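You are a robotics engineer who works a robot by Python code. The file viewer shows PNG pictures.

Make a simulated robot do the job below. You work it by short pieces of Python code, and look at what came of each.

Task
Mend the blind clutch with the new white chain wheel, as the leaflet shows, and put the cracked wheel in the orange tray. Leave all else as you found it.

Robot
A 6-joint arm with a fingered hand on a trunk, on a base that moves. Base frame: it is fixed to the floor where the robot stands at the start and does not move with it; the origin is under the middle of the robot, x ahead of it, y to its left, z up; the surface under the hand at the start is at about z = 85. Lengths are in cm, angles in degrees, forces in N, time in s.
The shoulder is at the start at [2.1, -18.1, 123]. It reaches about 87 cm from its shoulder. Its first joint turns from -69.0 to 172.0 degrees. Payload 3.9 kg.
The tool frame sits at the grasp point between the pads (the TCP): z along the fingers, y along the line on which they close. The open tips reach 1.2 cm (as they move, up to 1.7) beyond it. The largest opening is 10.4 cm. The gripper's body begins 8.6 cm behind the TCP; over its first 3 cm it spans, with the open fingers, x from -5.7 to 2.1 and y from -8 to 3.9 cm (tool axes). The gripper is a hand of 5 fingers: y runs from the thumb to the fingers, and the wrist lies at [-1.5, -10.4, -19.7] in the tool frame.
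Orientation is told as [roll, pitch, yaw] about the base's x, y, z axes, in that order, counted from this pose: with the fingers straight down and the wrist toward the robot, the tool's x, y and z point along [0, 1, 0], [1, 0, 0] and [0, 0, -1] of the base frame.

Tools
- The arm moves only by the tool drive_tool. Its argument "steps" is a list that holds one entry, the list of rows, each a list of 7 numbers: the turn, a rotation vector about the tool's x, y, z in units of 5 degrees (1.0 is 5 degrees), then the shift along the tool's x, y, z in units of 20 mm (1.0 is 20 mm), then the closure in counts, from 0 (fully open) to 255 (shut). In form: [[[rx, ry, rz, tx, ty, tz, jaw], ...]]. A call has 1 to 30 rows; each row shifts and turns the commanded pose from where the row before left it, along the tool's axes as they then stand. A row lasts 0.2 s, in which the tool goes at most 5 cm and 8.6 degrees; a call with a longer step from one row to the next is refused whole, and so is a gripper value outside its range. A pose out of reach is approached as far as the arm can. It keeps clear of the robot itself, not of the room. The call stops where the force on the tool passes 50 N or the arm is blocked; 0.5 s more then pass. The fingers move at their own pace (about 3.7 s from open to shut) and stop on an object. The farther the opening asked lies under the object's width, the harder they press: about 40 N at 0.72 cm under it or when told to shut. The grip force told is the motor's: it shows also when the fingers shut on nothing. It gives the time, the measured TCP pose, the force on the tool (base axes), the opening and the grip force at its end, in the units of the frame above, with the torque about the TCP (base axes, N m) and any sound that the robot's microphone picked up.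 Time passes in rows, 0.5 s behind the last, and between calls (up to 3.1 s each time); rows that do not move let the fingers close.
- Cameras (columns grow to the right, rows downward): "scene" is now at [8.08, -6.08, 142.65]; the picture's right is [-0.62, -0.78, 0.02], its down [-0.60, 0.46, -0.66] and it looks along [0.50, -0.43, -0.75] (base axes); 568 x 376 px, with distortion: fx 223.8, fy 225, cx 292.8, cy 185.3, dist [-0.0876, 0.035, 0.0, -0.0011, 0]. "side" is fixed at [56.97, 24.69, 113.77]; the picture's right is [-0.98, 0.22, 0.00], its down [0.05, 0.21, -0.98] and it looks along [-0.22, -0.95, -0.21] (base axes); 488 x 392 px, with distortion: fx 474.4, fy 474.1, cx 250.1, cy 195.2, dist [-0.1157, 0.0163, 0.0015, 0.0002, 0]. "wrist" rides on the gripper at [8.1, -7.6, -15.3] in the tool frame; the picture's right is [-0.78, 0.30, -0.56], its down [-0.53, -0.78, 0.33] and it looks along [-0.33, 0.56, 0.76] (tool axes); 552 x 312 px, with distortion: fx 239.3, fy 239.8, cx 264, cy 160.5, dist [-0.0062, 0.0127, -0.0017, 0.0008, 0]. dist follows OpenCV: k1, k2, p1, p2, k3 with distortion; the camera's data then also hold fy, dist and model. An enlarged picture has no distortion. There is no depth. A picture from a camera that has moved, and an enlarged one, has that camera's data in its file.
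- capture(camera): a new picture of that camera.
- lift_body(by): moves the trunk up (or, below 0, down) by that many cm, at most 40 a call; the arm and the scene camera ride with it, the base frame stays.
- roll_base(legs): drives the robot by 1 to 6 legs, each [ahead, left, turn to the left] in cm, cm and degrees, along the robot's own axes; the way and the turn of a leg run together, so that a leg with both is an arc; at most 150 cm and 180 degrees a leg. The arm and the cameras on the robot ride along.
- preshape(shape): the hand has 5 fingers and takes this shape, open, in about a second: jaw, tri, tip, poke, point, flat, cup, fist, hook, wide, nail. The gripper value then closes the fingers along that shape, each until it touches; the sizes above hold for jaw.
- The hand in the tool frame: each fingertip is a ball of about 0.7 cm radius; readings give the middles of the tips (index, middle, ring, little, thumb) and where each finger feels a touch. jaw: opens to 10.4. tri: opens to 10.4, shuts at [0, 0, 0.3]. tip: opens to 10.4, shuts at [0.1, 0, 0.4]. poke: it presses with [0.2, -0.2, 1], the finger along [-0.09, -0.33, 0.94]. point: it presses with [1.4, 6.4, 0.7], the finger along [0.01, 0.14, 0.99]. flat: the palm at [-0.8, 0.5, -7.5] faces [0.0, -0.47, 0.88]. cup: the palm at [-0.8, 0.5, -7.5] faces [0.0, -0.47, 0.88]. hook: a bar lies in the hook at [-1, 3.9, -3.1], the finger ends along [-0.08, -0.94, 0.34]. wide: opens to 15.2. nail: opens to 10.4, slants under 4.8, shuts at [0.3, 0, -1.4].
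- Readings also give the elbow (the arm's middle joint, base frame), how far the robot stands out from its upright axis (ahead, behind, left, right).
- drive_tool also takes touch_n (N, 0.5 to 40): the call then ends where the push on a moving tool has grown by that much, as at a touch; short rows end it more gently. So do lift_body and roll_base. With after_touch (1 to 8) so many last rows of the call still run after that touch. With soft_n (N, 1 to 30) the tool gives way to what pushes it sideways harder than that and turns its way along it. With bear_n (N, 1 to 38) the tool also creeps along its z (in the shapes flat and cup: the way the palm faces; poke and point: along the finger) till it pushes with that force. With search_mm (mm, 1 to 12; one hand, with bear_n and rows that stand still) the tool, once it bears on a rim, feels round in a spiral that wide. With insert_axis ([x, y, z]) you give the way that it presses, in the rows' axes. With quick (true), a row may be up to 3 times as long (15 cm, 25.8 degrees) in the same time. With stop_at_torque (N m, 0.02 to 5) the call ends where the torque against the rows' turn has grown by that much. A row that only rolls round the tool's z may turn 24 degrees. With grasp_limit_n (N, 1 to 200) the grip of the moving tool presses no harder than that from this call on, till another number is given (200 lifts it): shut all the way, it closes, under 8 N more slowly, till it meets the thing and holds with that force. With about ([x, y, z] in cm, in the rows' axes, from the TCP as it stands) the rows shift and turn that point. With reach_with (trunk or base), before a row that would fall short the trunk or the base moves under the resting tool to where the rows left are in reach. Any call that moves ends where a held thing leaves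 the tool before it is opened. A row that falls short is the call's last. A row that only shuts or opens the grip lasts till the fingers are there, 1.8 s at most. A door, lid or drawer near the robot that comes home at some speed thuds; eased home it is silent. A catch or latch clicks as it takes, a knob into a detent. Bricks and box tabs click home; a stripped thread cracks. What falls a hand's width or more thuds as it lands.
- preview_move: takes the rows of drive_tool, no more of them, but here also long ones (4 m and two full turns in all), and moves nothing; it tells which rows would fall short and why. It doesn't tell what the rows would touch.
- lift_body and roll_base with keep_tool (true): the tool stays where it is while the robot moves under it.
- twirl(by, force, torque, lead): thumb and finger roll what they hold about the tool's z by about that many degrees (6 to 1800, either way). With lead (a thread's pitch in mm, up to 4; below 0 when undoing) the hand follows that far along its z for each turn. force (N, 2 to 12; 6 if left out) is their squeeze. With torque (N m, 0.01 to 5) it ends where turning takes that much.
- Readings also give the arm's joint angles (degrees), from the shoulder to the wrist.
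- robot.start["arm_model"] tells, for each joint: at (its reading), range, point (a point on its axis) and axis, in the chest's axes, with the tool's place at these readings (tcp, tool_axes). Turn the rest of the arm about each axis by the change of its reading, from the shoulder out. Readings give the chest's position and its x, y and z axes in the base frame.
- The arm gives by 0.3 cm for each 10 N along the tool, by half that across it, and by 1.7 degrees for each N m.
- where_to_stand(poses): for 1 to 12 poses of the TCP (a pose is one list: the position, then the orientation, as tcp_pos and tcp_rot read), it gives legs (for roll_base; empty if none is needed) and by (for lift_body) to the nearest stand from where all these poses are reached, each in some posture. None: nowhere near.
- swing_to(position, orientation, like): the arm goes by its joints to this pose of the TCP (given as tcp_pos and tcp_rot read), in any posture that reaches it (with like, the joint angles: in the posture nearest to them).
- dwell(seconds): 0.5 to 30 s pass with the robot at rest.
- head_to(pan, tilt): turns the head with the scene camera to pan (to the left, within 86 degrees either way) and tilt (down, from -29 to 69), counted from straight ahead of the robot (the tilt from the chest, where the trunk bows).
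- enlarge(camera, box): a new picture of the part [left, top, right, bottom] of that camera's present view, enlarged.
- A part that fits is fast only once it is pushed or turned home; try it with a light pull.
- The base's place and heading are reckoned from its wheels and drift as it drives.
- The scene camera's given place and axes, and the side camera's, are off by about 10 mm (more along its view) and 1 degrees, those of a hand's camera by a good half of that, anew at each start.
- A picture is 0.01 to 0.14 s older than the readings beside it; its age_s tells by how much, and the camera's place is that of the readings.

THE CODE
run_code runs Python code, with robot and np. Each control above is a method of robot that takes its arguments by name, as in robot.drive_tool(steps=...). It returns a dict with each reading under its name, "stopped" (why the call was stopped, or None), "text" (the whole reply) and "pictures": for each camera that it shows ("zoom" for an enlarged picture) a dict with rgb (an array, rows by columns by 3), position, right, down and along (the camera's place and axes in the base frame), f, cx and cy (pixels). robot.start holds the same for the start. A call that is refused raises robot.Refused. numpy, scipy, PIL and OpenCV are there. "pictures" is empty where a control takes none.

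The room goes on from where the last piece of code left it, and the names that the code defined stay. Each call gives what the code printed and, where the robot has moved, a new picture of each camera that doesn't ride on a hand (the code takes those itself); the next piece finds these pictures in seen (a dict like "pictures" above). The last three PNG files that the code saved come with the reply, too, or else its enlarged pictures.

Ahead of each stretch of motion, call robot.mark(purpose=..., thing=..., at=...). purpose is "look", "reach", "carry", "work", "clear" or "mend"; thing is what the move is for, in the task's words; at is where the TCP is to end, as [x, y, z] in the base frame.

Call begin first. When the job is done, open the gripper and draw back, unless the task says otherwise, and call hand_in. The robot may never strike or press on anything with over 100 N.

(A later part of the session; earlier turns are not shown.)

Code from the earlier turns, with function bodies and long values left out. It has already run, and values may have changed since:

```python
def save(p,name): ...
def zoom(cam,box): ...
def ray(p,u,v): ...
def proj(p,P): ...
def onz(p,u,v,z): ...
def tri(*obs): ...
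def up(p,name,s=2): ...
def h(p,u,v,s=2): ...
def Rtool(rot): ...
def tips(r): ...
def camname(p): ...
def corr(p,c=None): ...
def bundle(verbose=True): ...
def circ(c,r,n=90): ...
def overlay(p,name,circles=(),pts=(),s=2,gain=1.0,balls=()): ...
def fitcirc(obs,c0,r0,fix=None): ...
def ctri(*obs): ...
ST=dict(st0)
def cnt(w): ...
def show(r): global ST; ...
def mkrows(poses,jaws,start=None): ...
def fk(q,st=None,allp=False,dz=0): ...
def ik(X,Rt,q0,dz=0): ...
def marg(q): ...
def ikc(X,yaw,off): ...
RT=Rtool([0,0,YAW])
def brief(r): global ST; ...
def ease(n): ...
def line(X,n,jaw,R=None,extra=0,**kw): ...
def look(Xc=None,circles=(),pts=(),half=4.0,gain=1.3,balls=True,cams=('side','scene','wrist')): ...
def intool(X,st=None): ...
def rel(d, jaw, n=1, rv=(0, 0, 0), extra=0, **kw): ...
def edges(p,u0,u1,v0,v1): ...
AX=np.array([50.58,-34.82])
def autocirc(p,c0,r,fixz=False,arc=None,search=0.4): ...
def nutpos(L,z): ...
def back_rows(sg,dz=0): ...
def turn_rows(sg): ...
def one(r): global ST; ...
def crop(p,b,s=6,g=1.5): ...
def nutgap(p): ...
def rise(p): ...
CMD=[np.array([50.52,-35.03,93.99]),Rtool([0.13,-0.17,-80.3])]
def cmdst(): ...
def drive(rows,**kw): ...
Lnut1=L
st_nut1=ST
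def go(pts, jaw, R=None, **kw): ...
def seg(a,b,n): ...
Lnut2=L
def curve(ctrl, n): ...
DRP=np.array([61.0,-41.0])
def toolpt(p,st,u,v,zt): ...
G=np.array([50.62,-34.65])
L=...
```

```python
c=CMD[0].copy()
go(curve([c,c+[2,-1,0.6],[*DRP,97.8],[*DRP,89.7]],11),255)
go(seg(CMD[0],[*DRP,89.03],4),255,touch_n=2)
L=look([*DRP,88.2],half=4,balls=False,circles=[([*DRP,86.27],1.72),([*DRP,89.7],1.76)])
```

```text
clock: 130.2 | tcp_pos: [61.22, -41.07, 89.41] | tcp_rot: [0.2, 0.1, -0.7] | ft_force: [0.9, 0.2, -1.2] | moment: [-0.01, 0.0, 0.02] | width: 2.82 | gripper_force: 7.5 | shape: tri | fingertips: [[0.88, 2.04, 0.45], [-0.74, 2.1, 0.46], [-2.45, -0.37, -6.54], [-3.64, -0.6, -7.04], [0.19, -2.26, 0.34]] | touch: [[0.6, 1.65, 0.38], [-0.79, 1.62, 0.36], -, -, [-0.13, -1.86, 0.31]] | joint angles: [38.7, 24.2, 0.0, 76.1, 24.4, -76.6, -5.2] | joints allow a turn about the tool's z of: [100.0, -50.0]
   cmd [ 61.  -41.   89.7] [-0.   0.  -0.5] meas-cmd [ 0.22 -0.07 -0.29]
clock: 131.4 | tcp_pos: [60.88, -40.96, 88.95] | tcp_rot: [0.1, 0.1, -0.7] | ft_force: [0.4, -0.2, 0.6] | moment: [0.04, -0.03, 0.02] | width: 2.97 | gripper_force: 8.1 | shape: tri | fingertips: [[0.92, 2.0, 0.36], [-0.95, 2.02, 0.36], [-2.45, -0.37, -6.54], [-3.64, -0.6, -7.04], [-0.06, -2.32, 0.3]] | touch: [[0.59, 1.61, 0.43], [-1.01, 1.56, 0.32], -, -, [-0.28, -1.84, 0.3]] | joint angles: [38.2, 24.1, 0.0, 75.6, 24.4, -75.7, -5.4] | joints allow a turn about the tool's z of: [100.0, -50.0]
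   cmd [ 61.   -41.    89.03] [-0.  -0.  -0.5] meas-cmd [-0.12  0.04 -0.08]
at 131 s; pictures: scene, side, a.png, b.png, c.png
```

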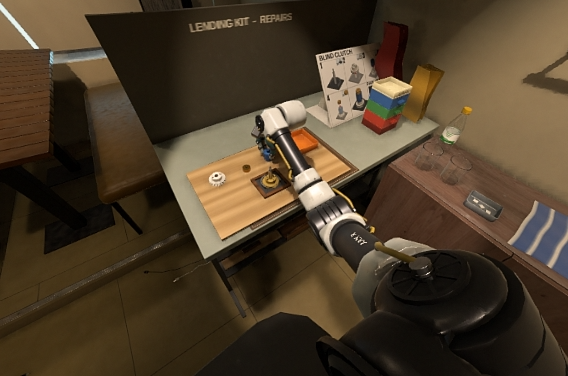

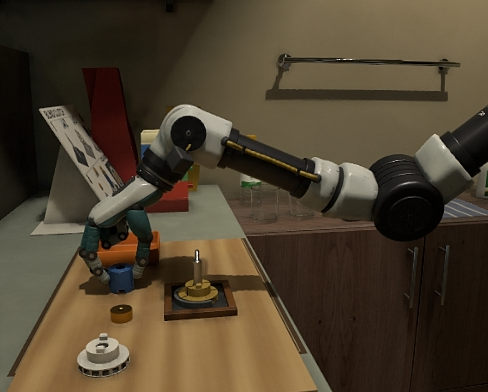

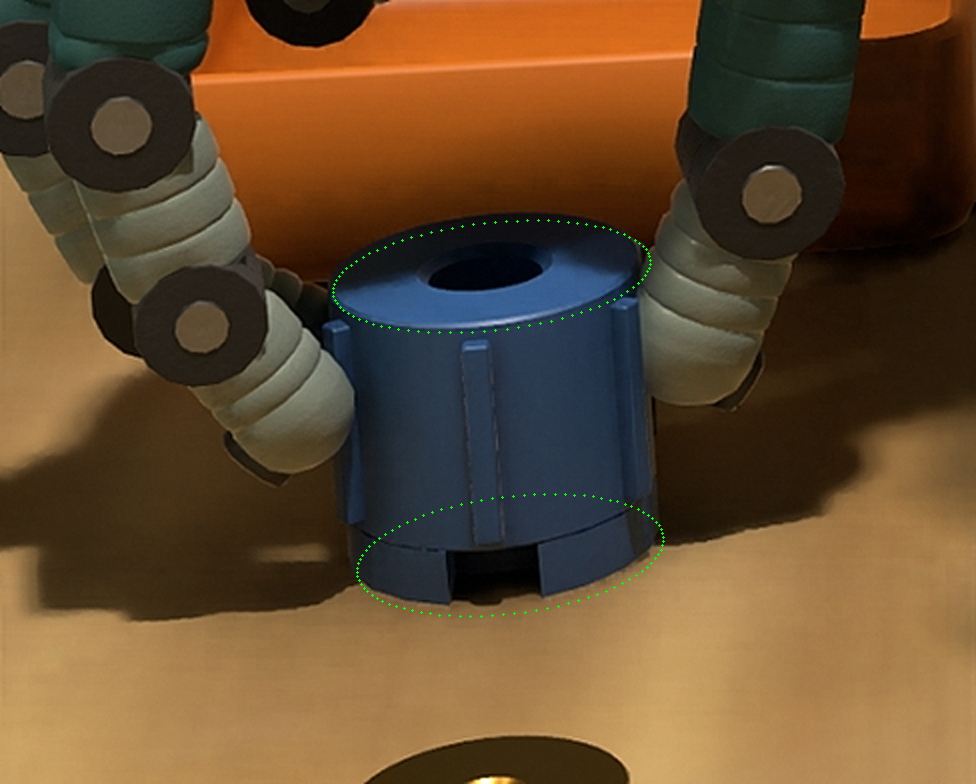

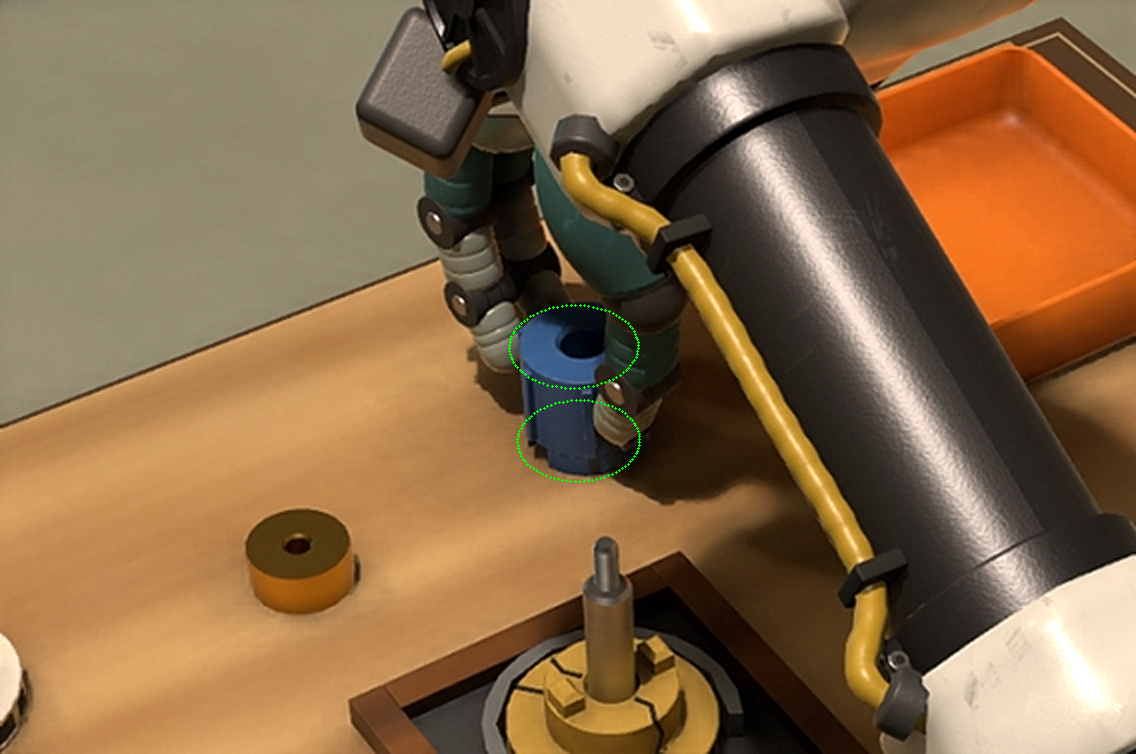

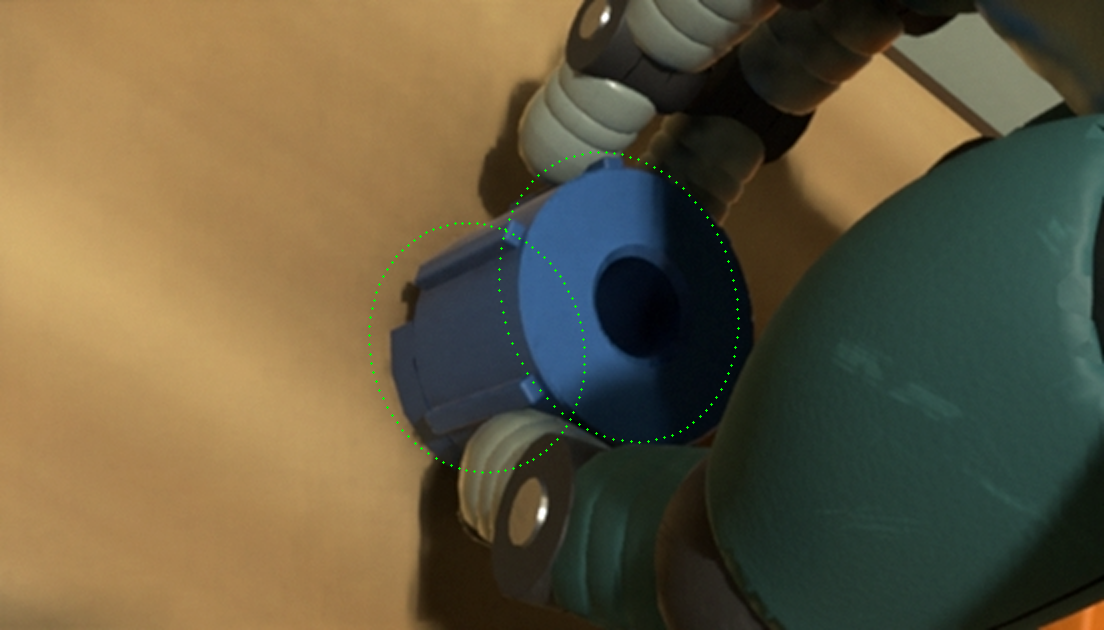

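```python
CMD_drumpark=CMD[0].copy()
robot.mark(purpose='clear',thing='blue drum of the blind clutch',at=[*DRP,89.0])
go([CMD[0]],cnt(4.7))
G=np.array([50.66,-34.74]);c=CMD[0].copy()
robot.mark(purpose='reach',thing='cracked wheel',at=[*G,88.95])
pts=curve([c,[*DRP,97.2],[*G,97.6],[*G,94.0],[*G,89.3]],16)+[[*G,89.1],[*G,88.95]]
go(pts,cnt(4.7),R=RT)
L=look([*AX,89.5],half=4.5,balls=False,circles=[([*AX,88.85],1.7)],pts=[[*AX,93.7]])
```

```text
clock: 132.6 | tcp_pos: [60.89, -40.96, 88.91] | tcp_rot: [0.2, 0.1, -0.7] | ft_force: [-0.8, 0.0, -0.4] | mean force: [0.07, 0.13, 0.22] | moment: [0.03, 0.01, -0.01] | width: 4.71 | gripper_force: 0.1 | shape: tri | fingertips: [[0.93, 3.11, 0.4], [-0.93, 3.0, 0.39], [-2.52, -0.68, -5.89], [-3.74, -0.64, -6.42], [-0.01, -3.25, 0.36]] | joint angles: [38.2, 24.1, 0.0, 75.6, 24.4, -75.7, -5.4] | joints allow a turn about the tool's z of: [100.0, -50.0]
   cmd [ 61.   -41.    89.03] [-0.  -0.  -0.5] meas-cmd [-0.11  0.04 -0.12]
clock: 136.5 | tcp_pos: [50.59, -34.76, 88.84] | tcp_rot: [0.2, 0.0, -3.5] | ft_force: [0.6, -0.3, 0.4] | moment: [0.02, 0.01, -0.02] | width: 4.75 | gripper_force: 0.0 | shape: tri | fingertips: [[0.93, 3.11, 0.4], [-0.93, 3.0, 0.39], [-2.51, -0.71, -5.54], [-3.72, -0.92, -6.21], [-0.01, -3.25, 0.36]] | joint angles: [16.5, 25.4, 0.0, 109.0, 21.4, -84.9, 11.1] | joints allow a turn about the tool's z of: [100.0, -90.0]
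   cmd [ 50.66 -34.74  88.95] [ 0.  -0.  -3.5] meas-cmd [-0.07 -0.02 -0.11]
at 137 s; pictures: scene, side, a.png, b.png, c.png
```

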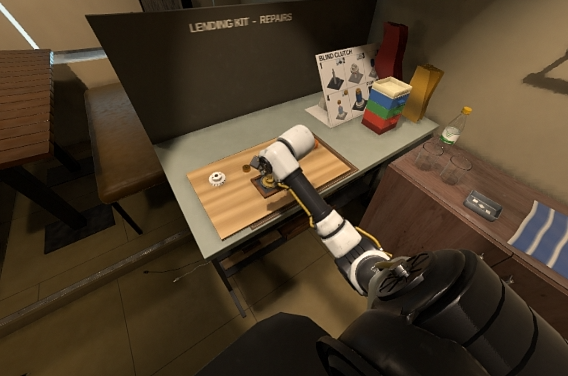

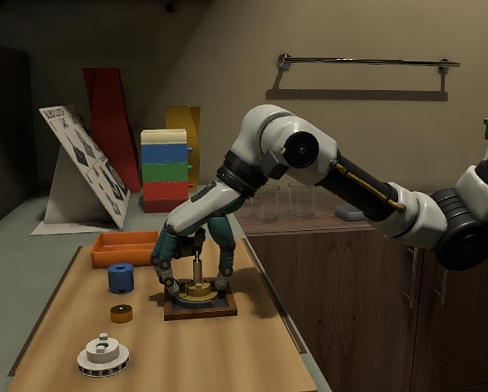

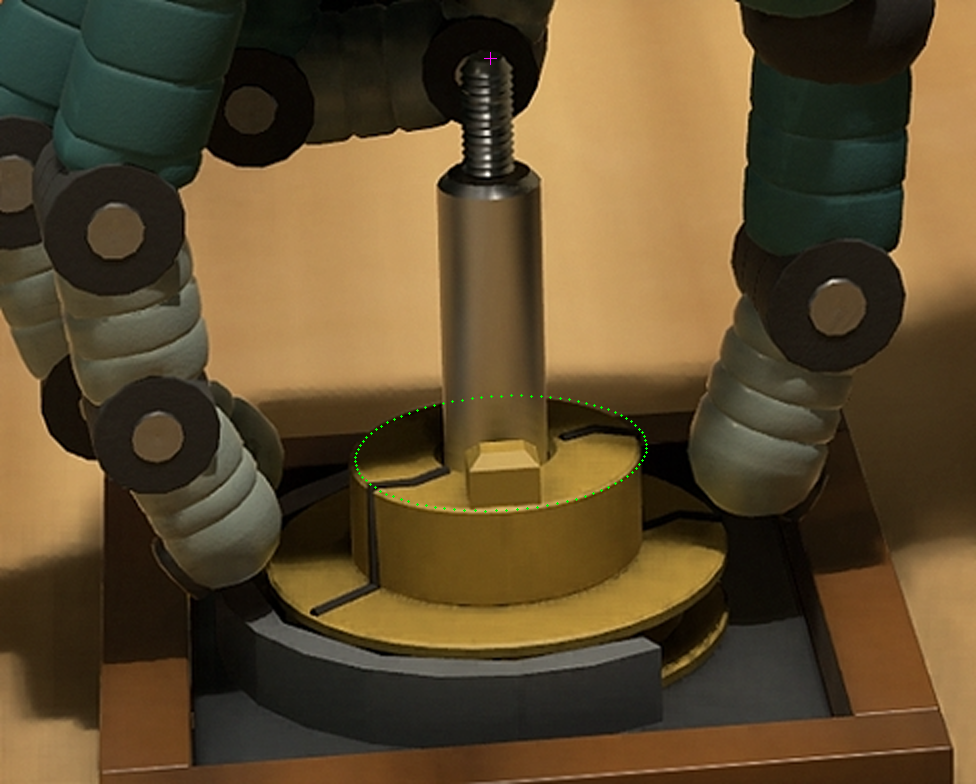

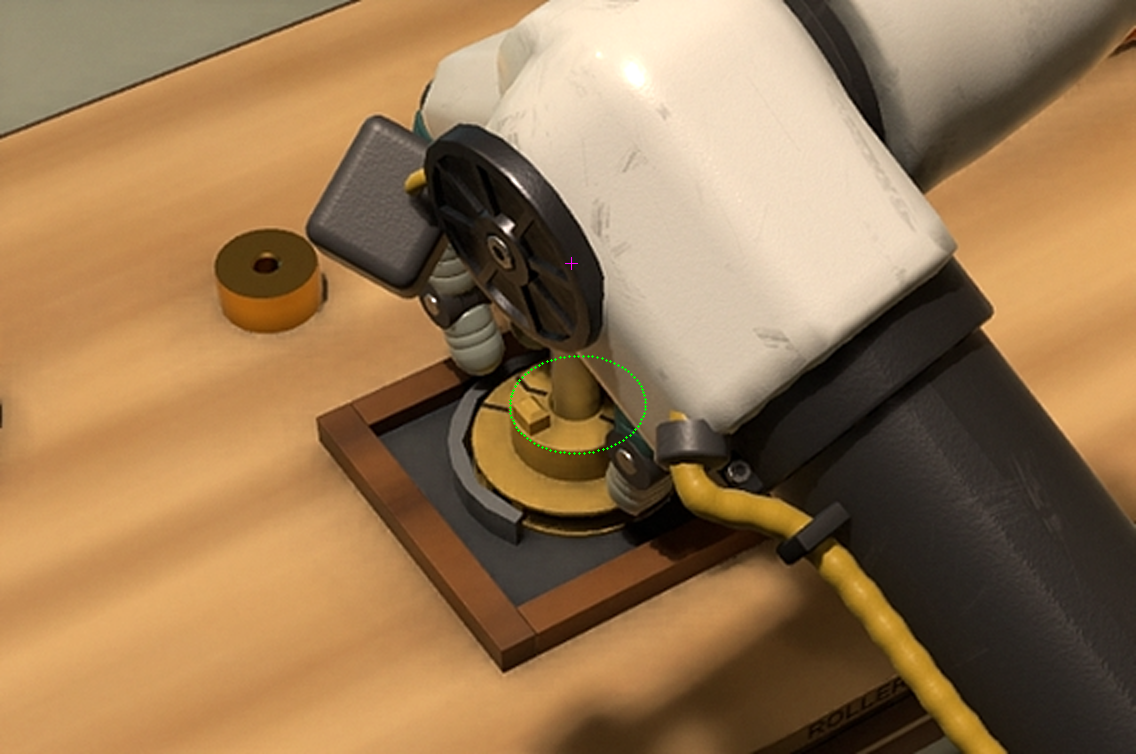

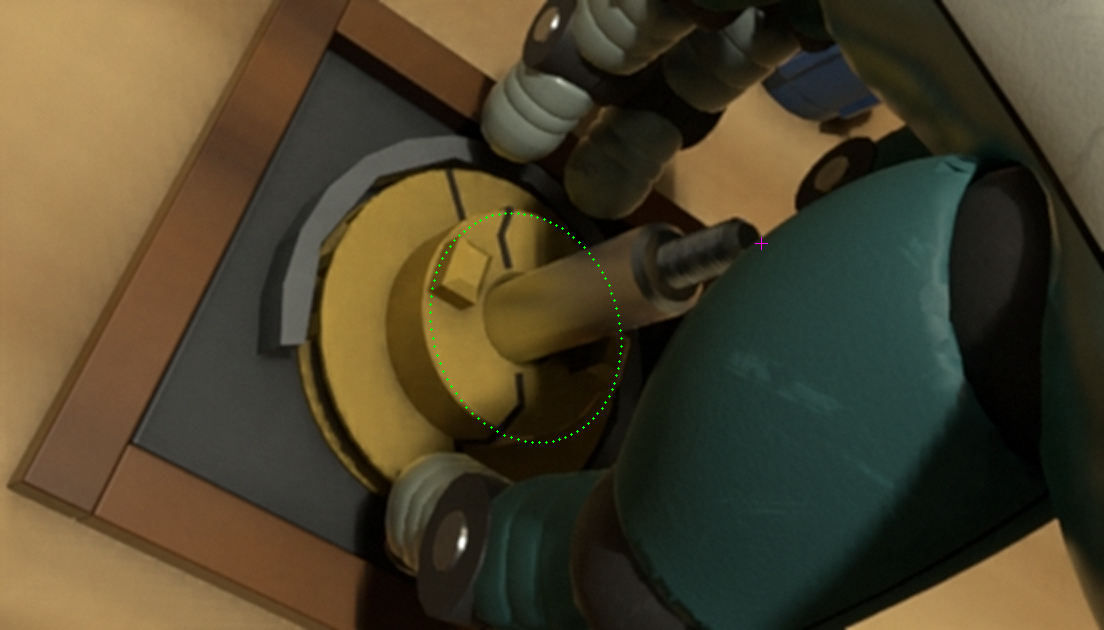

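```python
G=np.array([50.68,-34.69])
go([[*G,88.93],[*G,88.93]],[cnt(4.2),255],grasp_limit_n=8)
robot.mark(purpose='carry',thing='cracked wheel',at=[60.4,-55.5,88.9])
go(seg(CMD[0],[*G,90.6],5),255)
L=look([*AX,90],half=5,balls=False,circles=[([*AX,90.52],1.7),([*AX,89.3],2.7)],pts=[[*AX,93.7]])
```

```text
clock: 138.7 | tcp_pos: [50.72, -34.54, 88.95] | tcp_rot: [0.2, 0.0, -3.5] | ft_force: [0.1, 0.8, -0.1] | moment: [0.0, -0.02, 0.01] | width: 2.78 | gripper_force: 6.0 | shape: tri | fingertips: [[0.91, 1.68, 0.41], [-0.95, 1.79, 0.36], [-2.55, -0.73, -6.14], [-3.56, -0.65, -6.62], [-0.04, -2.52, 0.28]] | touch: [[0.54, 1.21, 0.37], [-0.73, 1.36, 0.42], -, -, [-0.22, -2.05, 0.25]] | joint angles: [16.6, 25.1, 0.0, 109.0, 21.1, -84.9, 10.9] | joints allow a turn about the tool's z of: [100.0, -90.0]
   cmd [ 50.68 -34.69  88.93] [ 0.  -0.  -3.5] meas-cmd [0.04 0.15 0.02]
clock: 140.2 | tcp_pos: [50.75, -34.65, 90.45] | tcp_rot: [0.2, -0.1, -3.5] | ft_force: [0.3, -0.7, 0.8] | moment: [0.02, 0.01, -0.01] | width: 2.73 | gripper_force: 5.6 | shape: tri | fingertips: [[0.88, 1.6, 0.45], [-0.95, 1.79, 0.36], [-2.49, -0.54, -6.52], [-3.75, -0.59, -7.01], [-0.04, -2.52, 0.28]] | touch: [[0.59, 1.21, 0.39], [-0.81, 1.33, 0.38], -, -, [-0.19, -2.02, 0.3]] | joint angles: [18.0, 25.8, 0.0, 110.3, 21.9, -87.4, 11.5] | joints allow a turn about the tool's z of: [100.0, -90.0]
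   cmd [ 50.68 -34.69  90.6 ] [ 0.  -0.  -3.5] meas-cmd [ 0.07  0.04 -0.15]
at 140 s; pictures: scene, side, a.png, b.png, c.png
```

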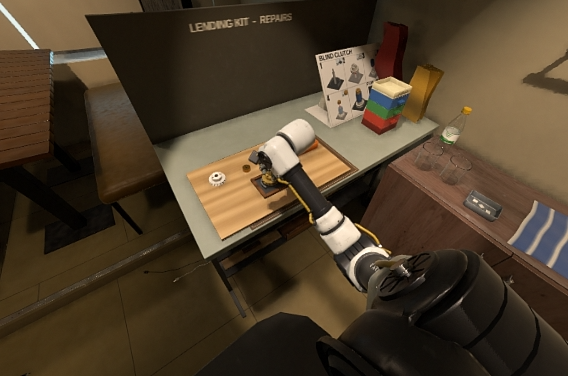

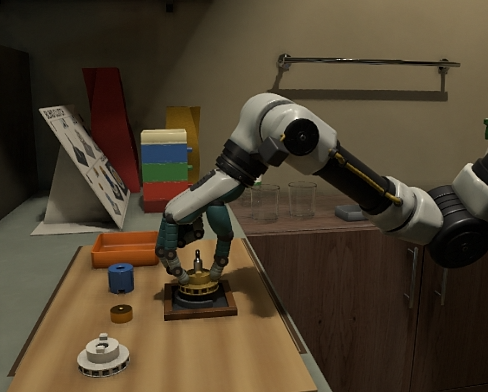

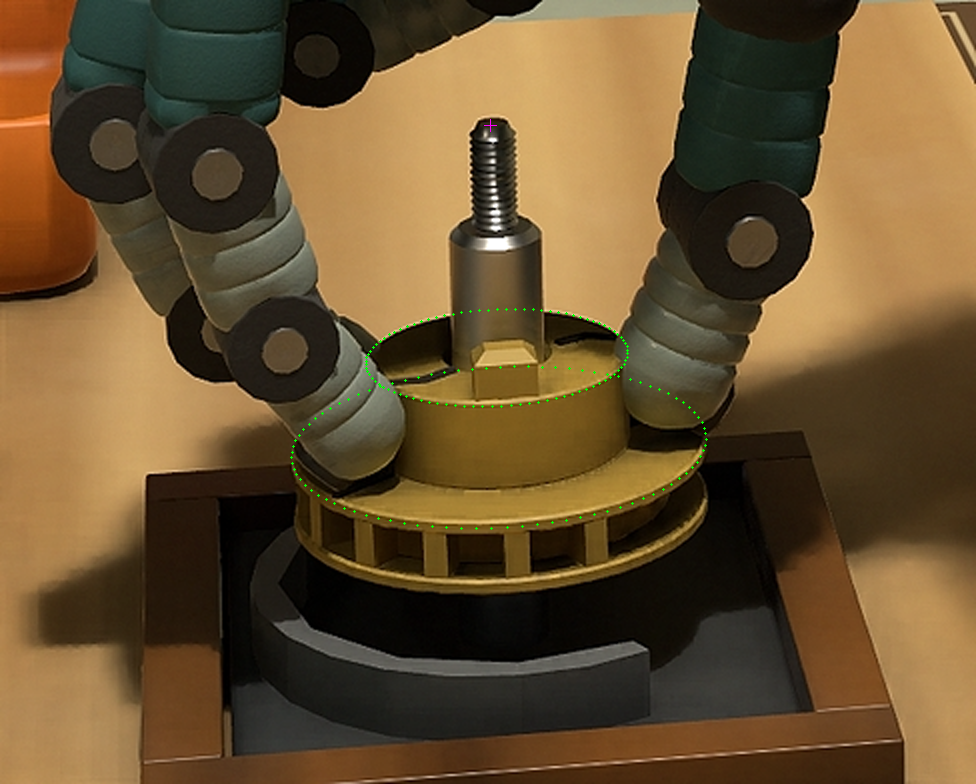

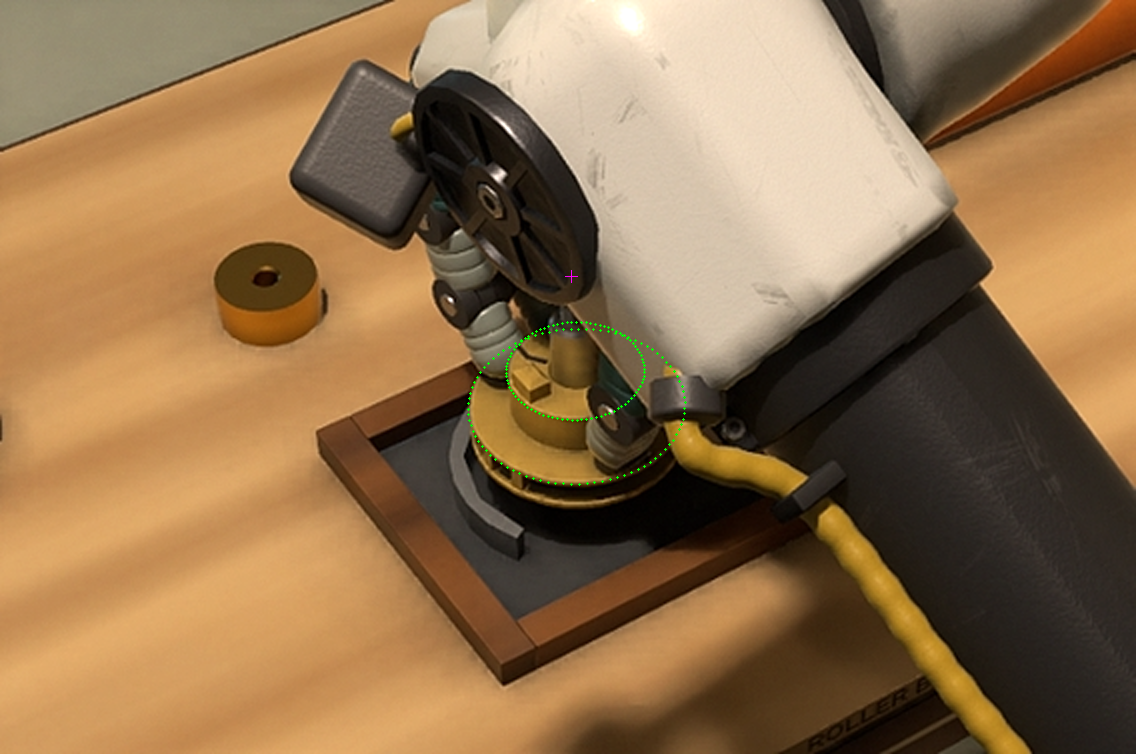

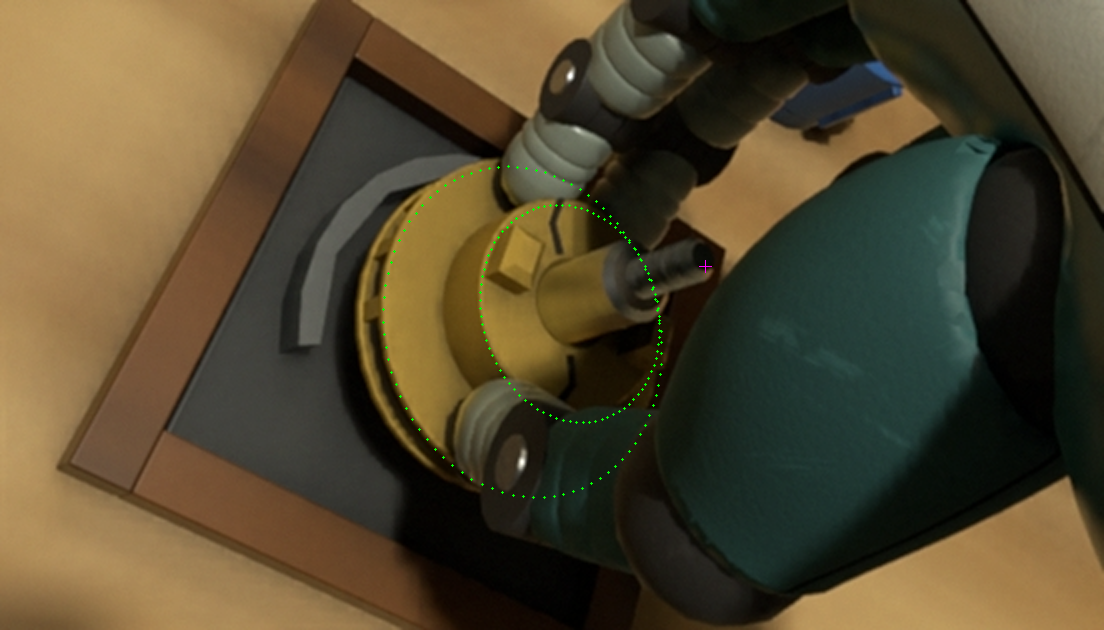

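```python
go(seg(CMD[0],[*G,96.7],8),255)
L=look([*AX,92],half=6.5,balls=False,circles=[([*AX,96.62],1.7),([*AX,95.4],2.7)],pts=[[*AX,93.7]]);Lw1=L;st_w1=ST
TR=np.array([60.4,-55.3]);c=CMD[0].copy()
pts=curve([c,c+[1.5,-3,0.6],[*TR,97.0],[*TR,89.6]],13)
print(robot.preview_move(steps=[mkrows([(X,RT) for X in pts]+[([*TR,88.6],RT)],[255]*14,cmdst())])['text'])
```

```text
clock: 142.3 | tcp_pos: [50.72, -34.63, 96.64] | tcp_rot: [0.3, 0.0, -3.4] | ft_force: [-0.6, 0.7, -0.8] | moment: [-0.01, -0.02, 0.02] | width: 2.72 | gripper_force: 5.9 | shape: tri | fingertips: [[0.88, 1.6, 0.45], [-0.95, 1.79, 0.36], [-2.49, -0.54, -6.52], [-3.75, -0.59, -7.01], [-0.04, -2.52, 0.28]] | touch: [[0.68, 1.21, 0.45], [-0.79, 1.32, 0.44], -, -, [-0.14, -2.05, 0.31]] | joint angles: [24.0, 28.5, 0.0, 114.5, 25.5, -96.7, 14.0] | joints allow a turn about the tool's z of: [80.0, -80.0]
   cmd [ 50.68 -34.69  96.7 ] [ 0.  -0.  -3.5] meas-cmd [ 0.04  0.06 -0.06]
every row is in reach
fingertips at the last pose, as now bent (base frame): [[62.1, -54.5, 88.0], [62.2, -56.3, 88.0], [59.8, -57.7, 94.9], [59.6, -58.9, 95.4], [58.0, -55.1, 88.1]]
at 142 s; pictures: scene, side, a.png, b.png, c.png
```

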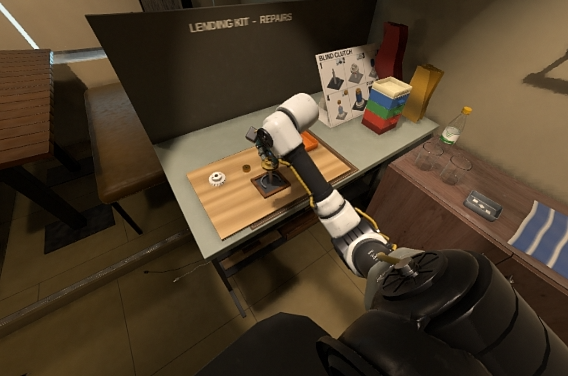

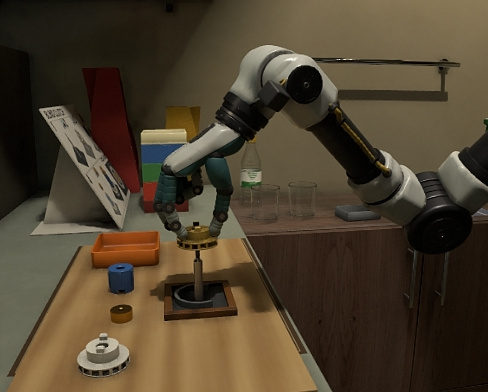

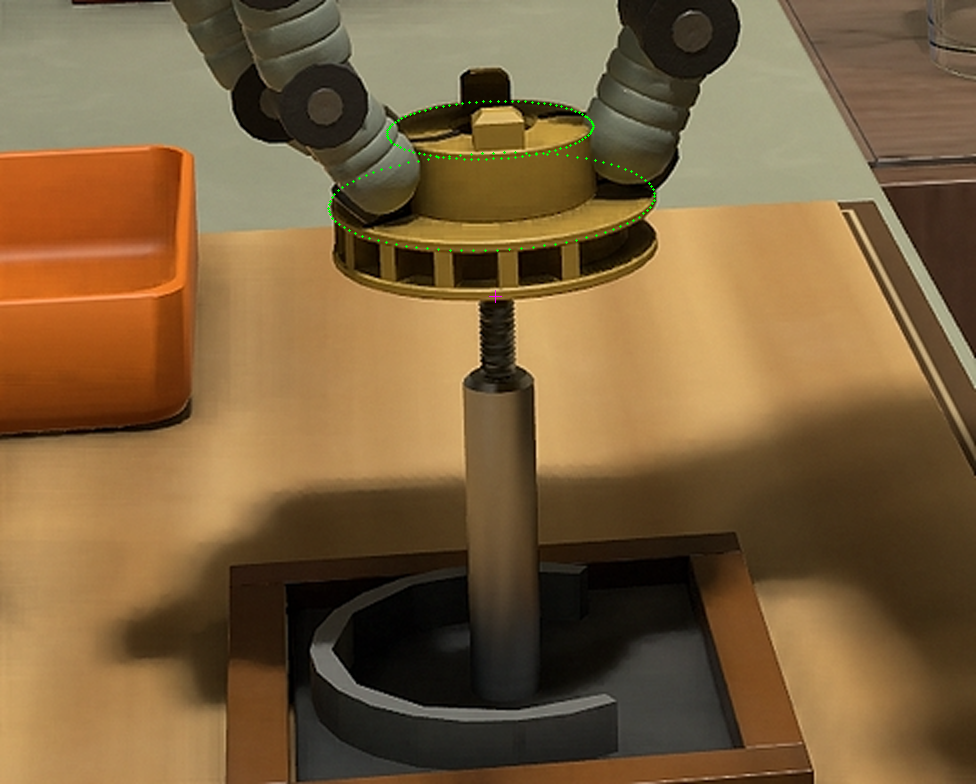

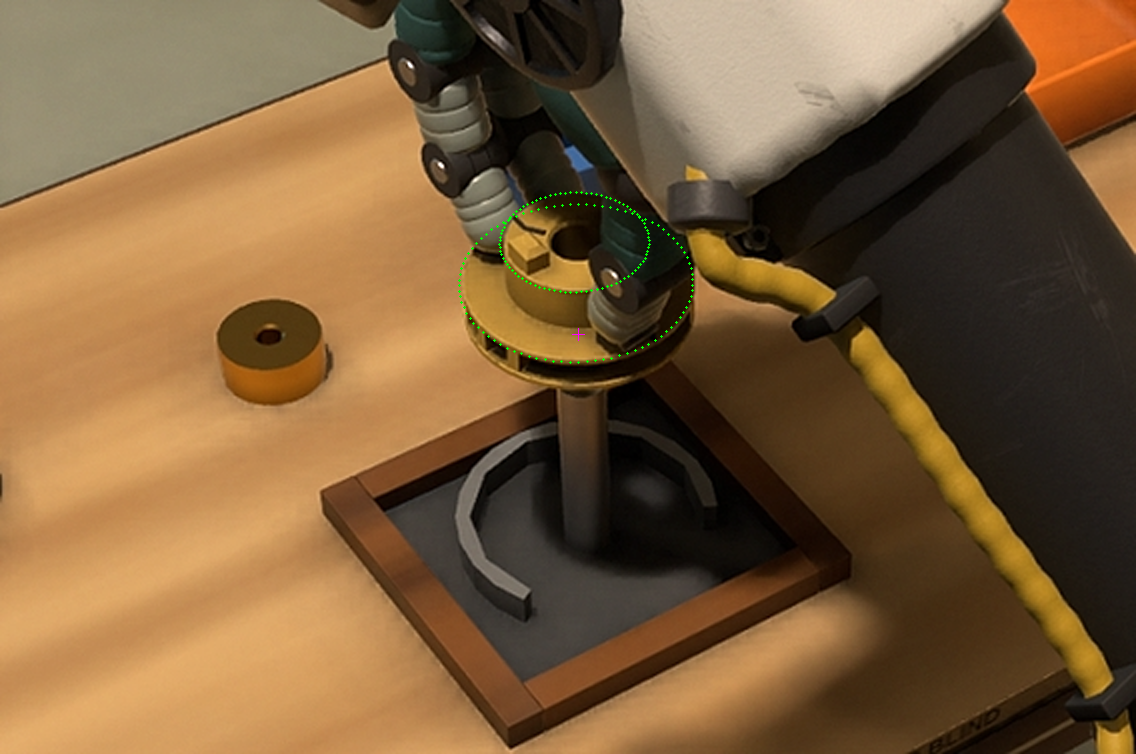

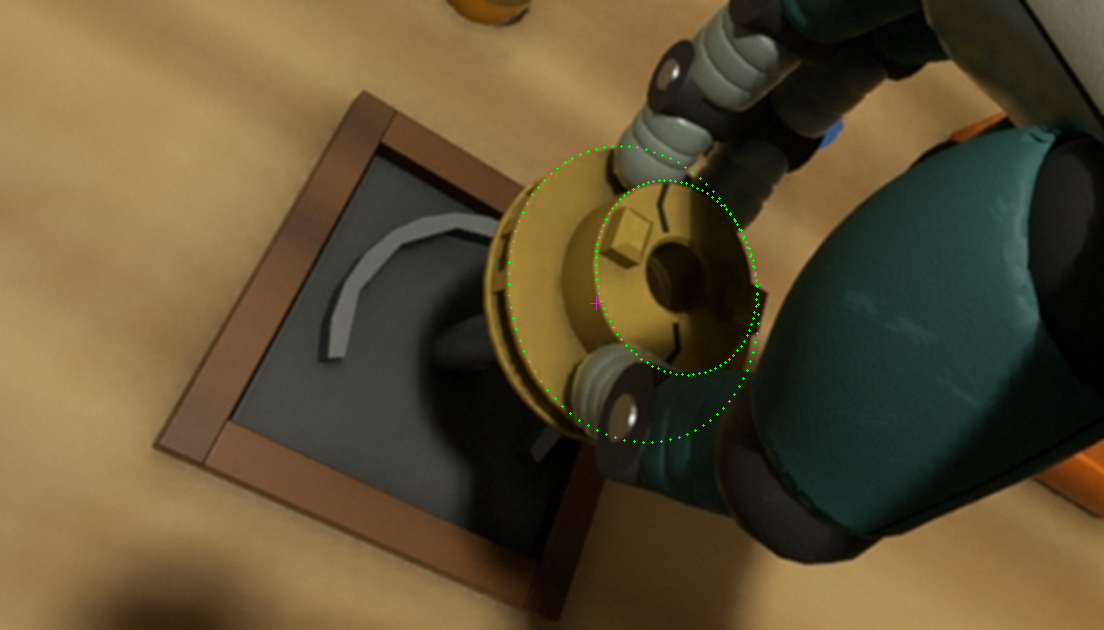

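```python
TR=np.array([60.1,-55.3]);c=CMD[0].copy()
robot.mark(purpose='carry',thing='cracked wheel',at=[*TR,88.8])
go(curve([c,c+[1.5,-3,0.6],[*TR,97.5],[*TR,93],[*TR,89.7]],15),255)
go(seg(CMD[0],[*TR,88.7],6),255,touch_n=1.5)
L=look([*TR,89],half=6.5,balls=False)
```

```text
clock: 146.0 | tcp_pos: [60.13, -55.31, 89.44] | tcp_rot: [0.3, 0.0, -3.4] | ft_force: [1.0, -0.1, -0.3] | moment: [0.02, -0.04, 0.01] | width: 2.38 | gripper_force: 5.3 | shape: tri | fingertips: [[0.88, 1.6, 0.45], [-0.91, 1.69, 0.43], [-2.42, -0.37, -6.66], [-3.75, -0.59, -7.01], [0.01, -2.54, 0.32]] | touch: [[0.62, 1.11, 0.33], [-0.7, 1.17, 0.39], -, -, [-0.19, -2.04, 0.35]] | joint angles: [50.8, 35.5, 0.0, 48.9, 35.8, -67.1, -20.8] | joints allow a turn about the tool's z of: [80.0, -10.0]
   cmd [ 60.1 -55.3  89.7] [ 0.  -0.  -3.5] meas-cmd [ 0.03 -0.01 -0.26]
clock: 147.8 | tcp_pos: [60.2, -55.24, 88.85] | tcp_rot: [0.3, 0.0, -3.4] | ft_force: [0.6, 0.3, 0.4] | moment: [0.02, 0.01, -0.02] | width: 2.41 | gripper_force: 6.1 | shape: tri | fingertips: [[0.88, 1.6, 0.45], [-0.91, 1.8, 0.4], [-2.42, -0.37, -6.66], [-3.75, -0.59, -7.01], [-0.02, -2.48, 0.32]] | touch: [[0.66, 1.27, 0.43], [-0.79, 1.28, 0.34], -, -, [-0.12, -2.05, 0.38]] | joint angles: [50.7, 35.2, 0.0, 47.9, 35.9, -66.1, -21.3] | joints allow a turn about the tool's z of: [80.0, -10.0] | stopped in row 6: the force on the tool changed by as much as was asked; the commanded pose now lies on the row's line, as far along as the tool got
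   cmd [ 60.1 -55.3  88.7] [ 0.  -0.  -3.5] meas-cmd [0.1  0.06 0.15]
at 148 s; pictures: scene, side, a.png, b.png, c.png
```

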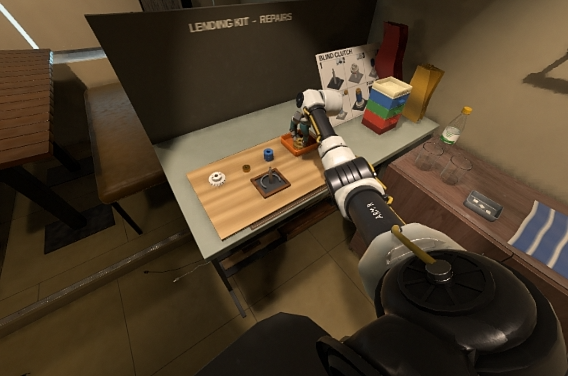

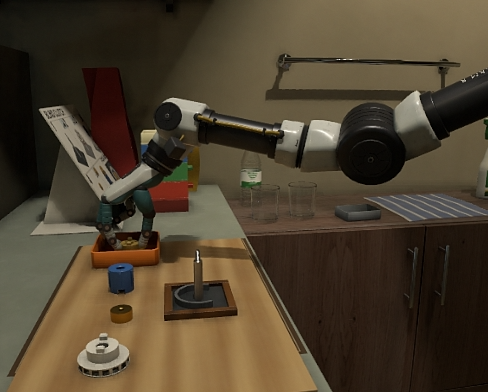

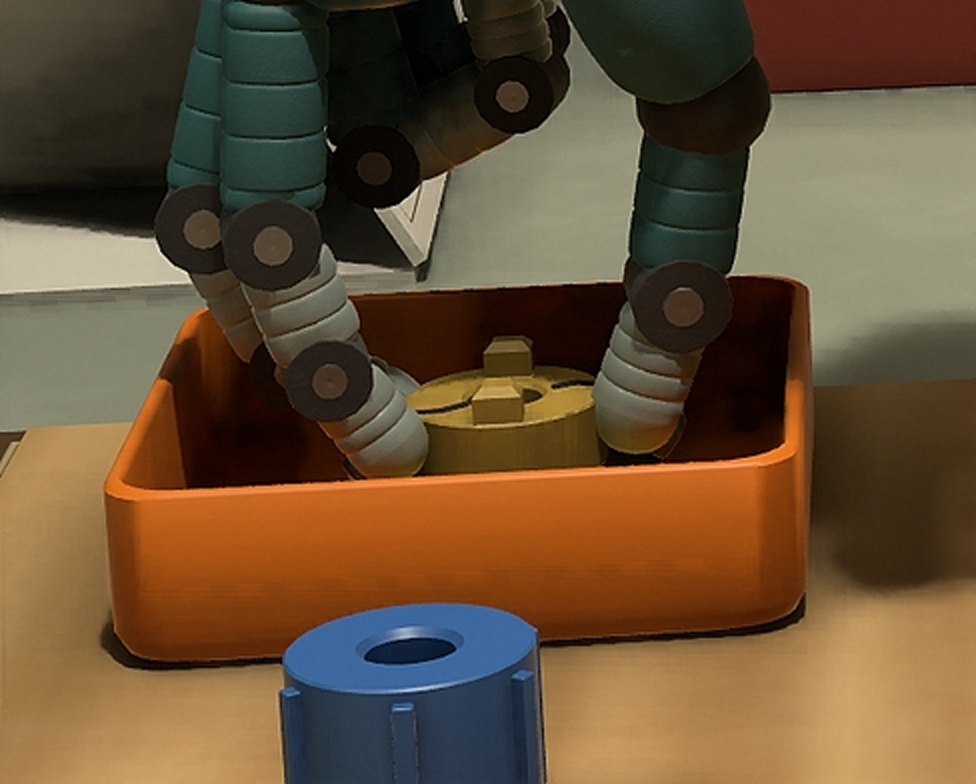

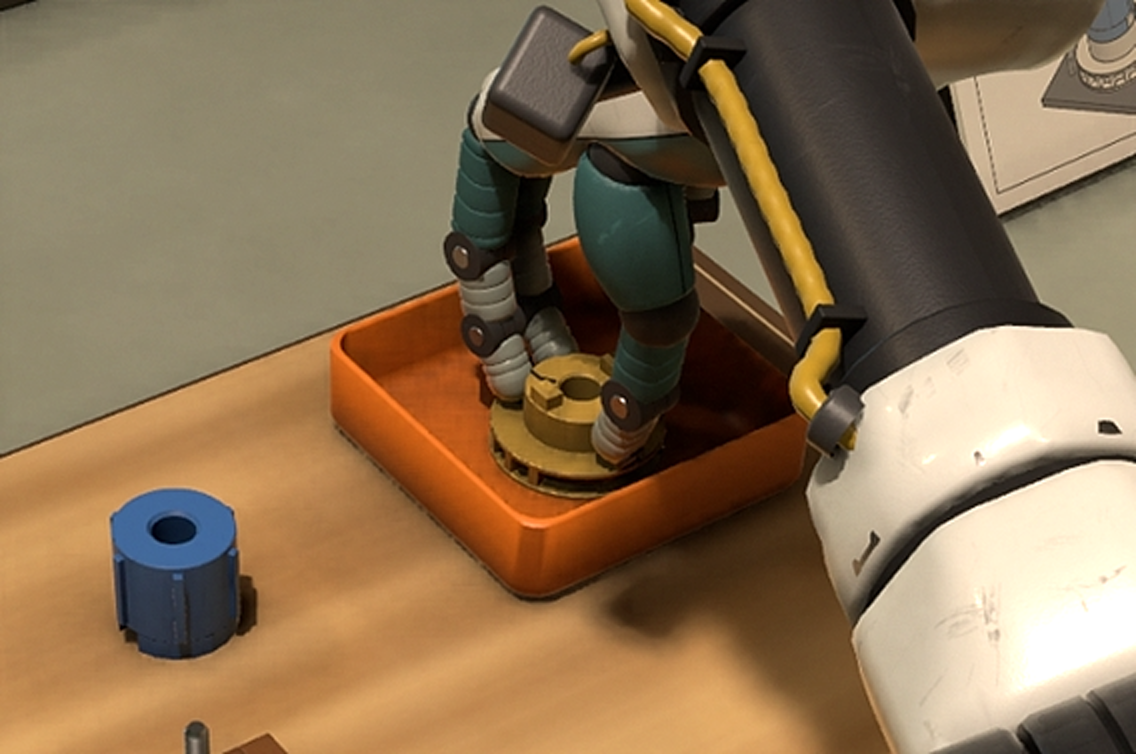

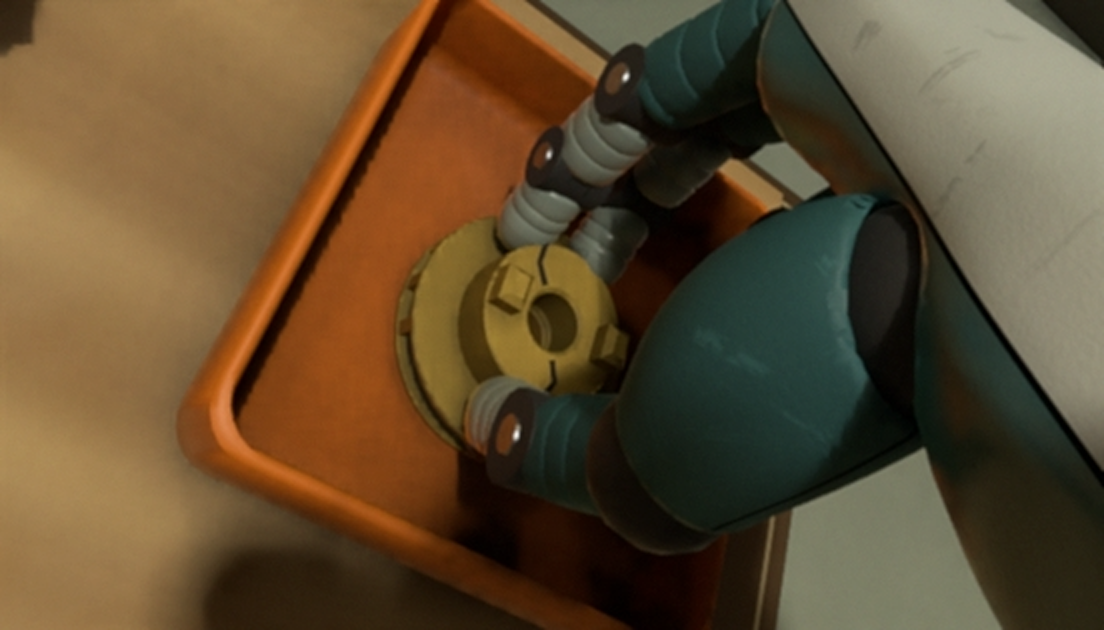

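```python
CMD[0][2]=88.88
Lpk=look([57,-36,89],half=8,balls=False,cams=('side','scene'))
for nm,c0,r in (('nut',[60.9,-31.9,87.6],1.39),('drum',[61,-41.2,89.72],1.75)):
    print(nm,[autocirc(p,c0,r,fixz=True) for p in Lpk])
robot.mark(purpose='clear',thing='cracked wheel',at=[*TR,88.9])
go([CMD[0]],cnt(4.3))
GN=np.array([62.55,-21.43]);c=CMD[0].copy()
robot.mark(purpose='reach',thing='new white chain wheel',at=[*GN,88.55])
go(curve([c,[*TR,91.5],[*TR,94.5],[*GN,94.5],[*GN,91.5],[*GN,89.0]],18)+[[*GN,88.8],[*GN,88.65]],[cnt(4.3)]*5+[cnt(4.7)]*15)
L=look([*GN,88.5],half=4,balls=False,circles=[([62.45,-21.56,88.45],1.7)])
```

```text
nut [array([ 60.85, -31.81,  87.6 ]), array([ 60.79, -31.85,  87.6 ])]
drum [array([ 61.06, -41.18,  89.72]), array([ 60.95, -41.3 ,  89.72])]
clock: 149.1 | tcp_pos: [60.21, -55.31, 88.89] | tcp_rot: [0.3, 0.0, -3.4] | ft_force: [0.4, 0.0, -0.7] | mean force: [-0.06, -0.01, 0.8] | moment: [-0.02, -0.02, 0.01] | width: 4.35 | gripper_force: 0.1 | shape: tri | fingertips: [[0.91, 3.02, 0.41], [-0.88, 2.95, 0.32], [-2.5, -0.62, -5.79], [-3.74, -0.81, -6.42], [0.08, -3.02, 0.24]] | joint angles: [50.2, 35.3, 0.0, 48.7, 36.0, -66.3, -20.9] | joints allow a turn about the tool's z of: [80.0, -10.0]
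   cmd [ 60.1  -55.3   88.88] [ 0.  -0.  -3.5] meas-cmd [ 0.11 -0.01  0.01]
clock: 154.1 | tcp_pos: [62.63, -21.34, 88.6] | tcp_rot: [0.3, 0.0, -3.4] | ft_force: [-0.8, -0.1, 0.6] | moment: [0.02, -0.01, 0.01] | width: 4.59 | gripper_force: 0.0 | shape: tri | fingertips: [[0.77, 2.99, 0.45], [-0.9, 3.1, 0.4], [-2.4, -0.66, -5.48], [-3.59, -0.87, -6.19], [-0.01, -3.04, 0.26]] | joint angles: [37.3, -3.0, 0.0, 81.5, -5.1, -79.5, 3.6] | joints allow a turn about the tool's z of: [100.0, -90.0]
   cmd [ 62.55 -21.43  88.65] [ 0.  -0.  -3.5] meas-cmd [ 0.08  0.09 -0.05]
at 154 s; pictures: scene, side, a.png, b.png, c.png
```

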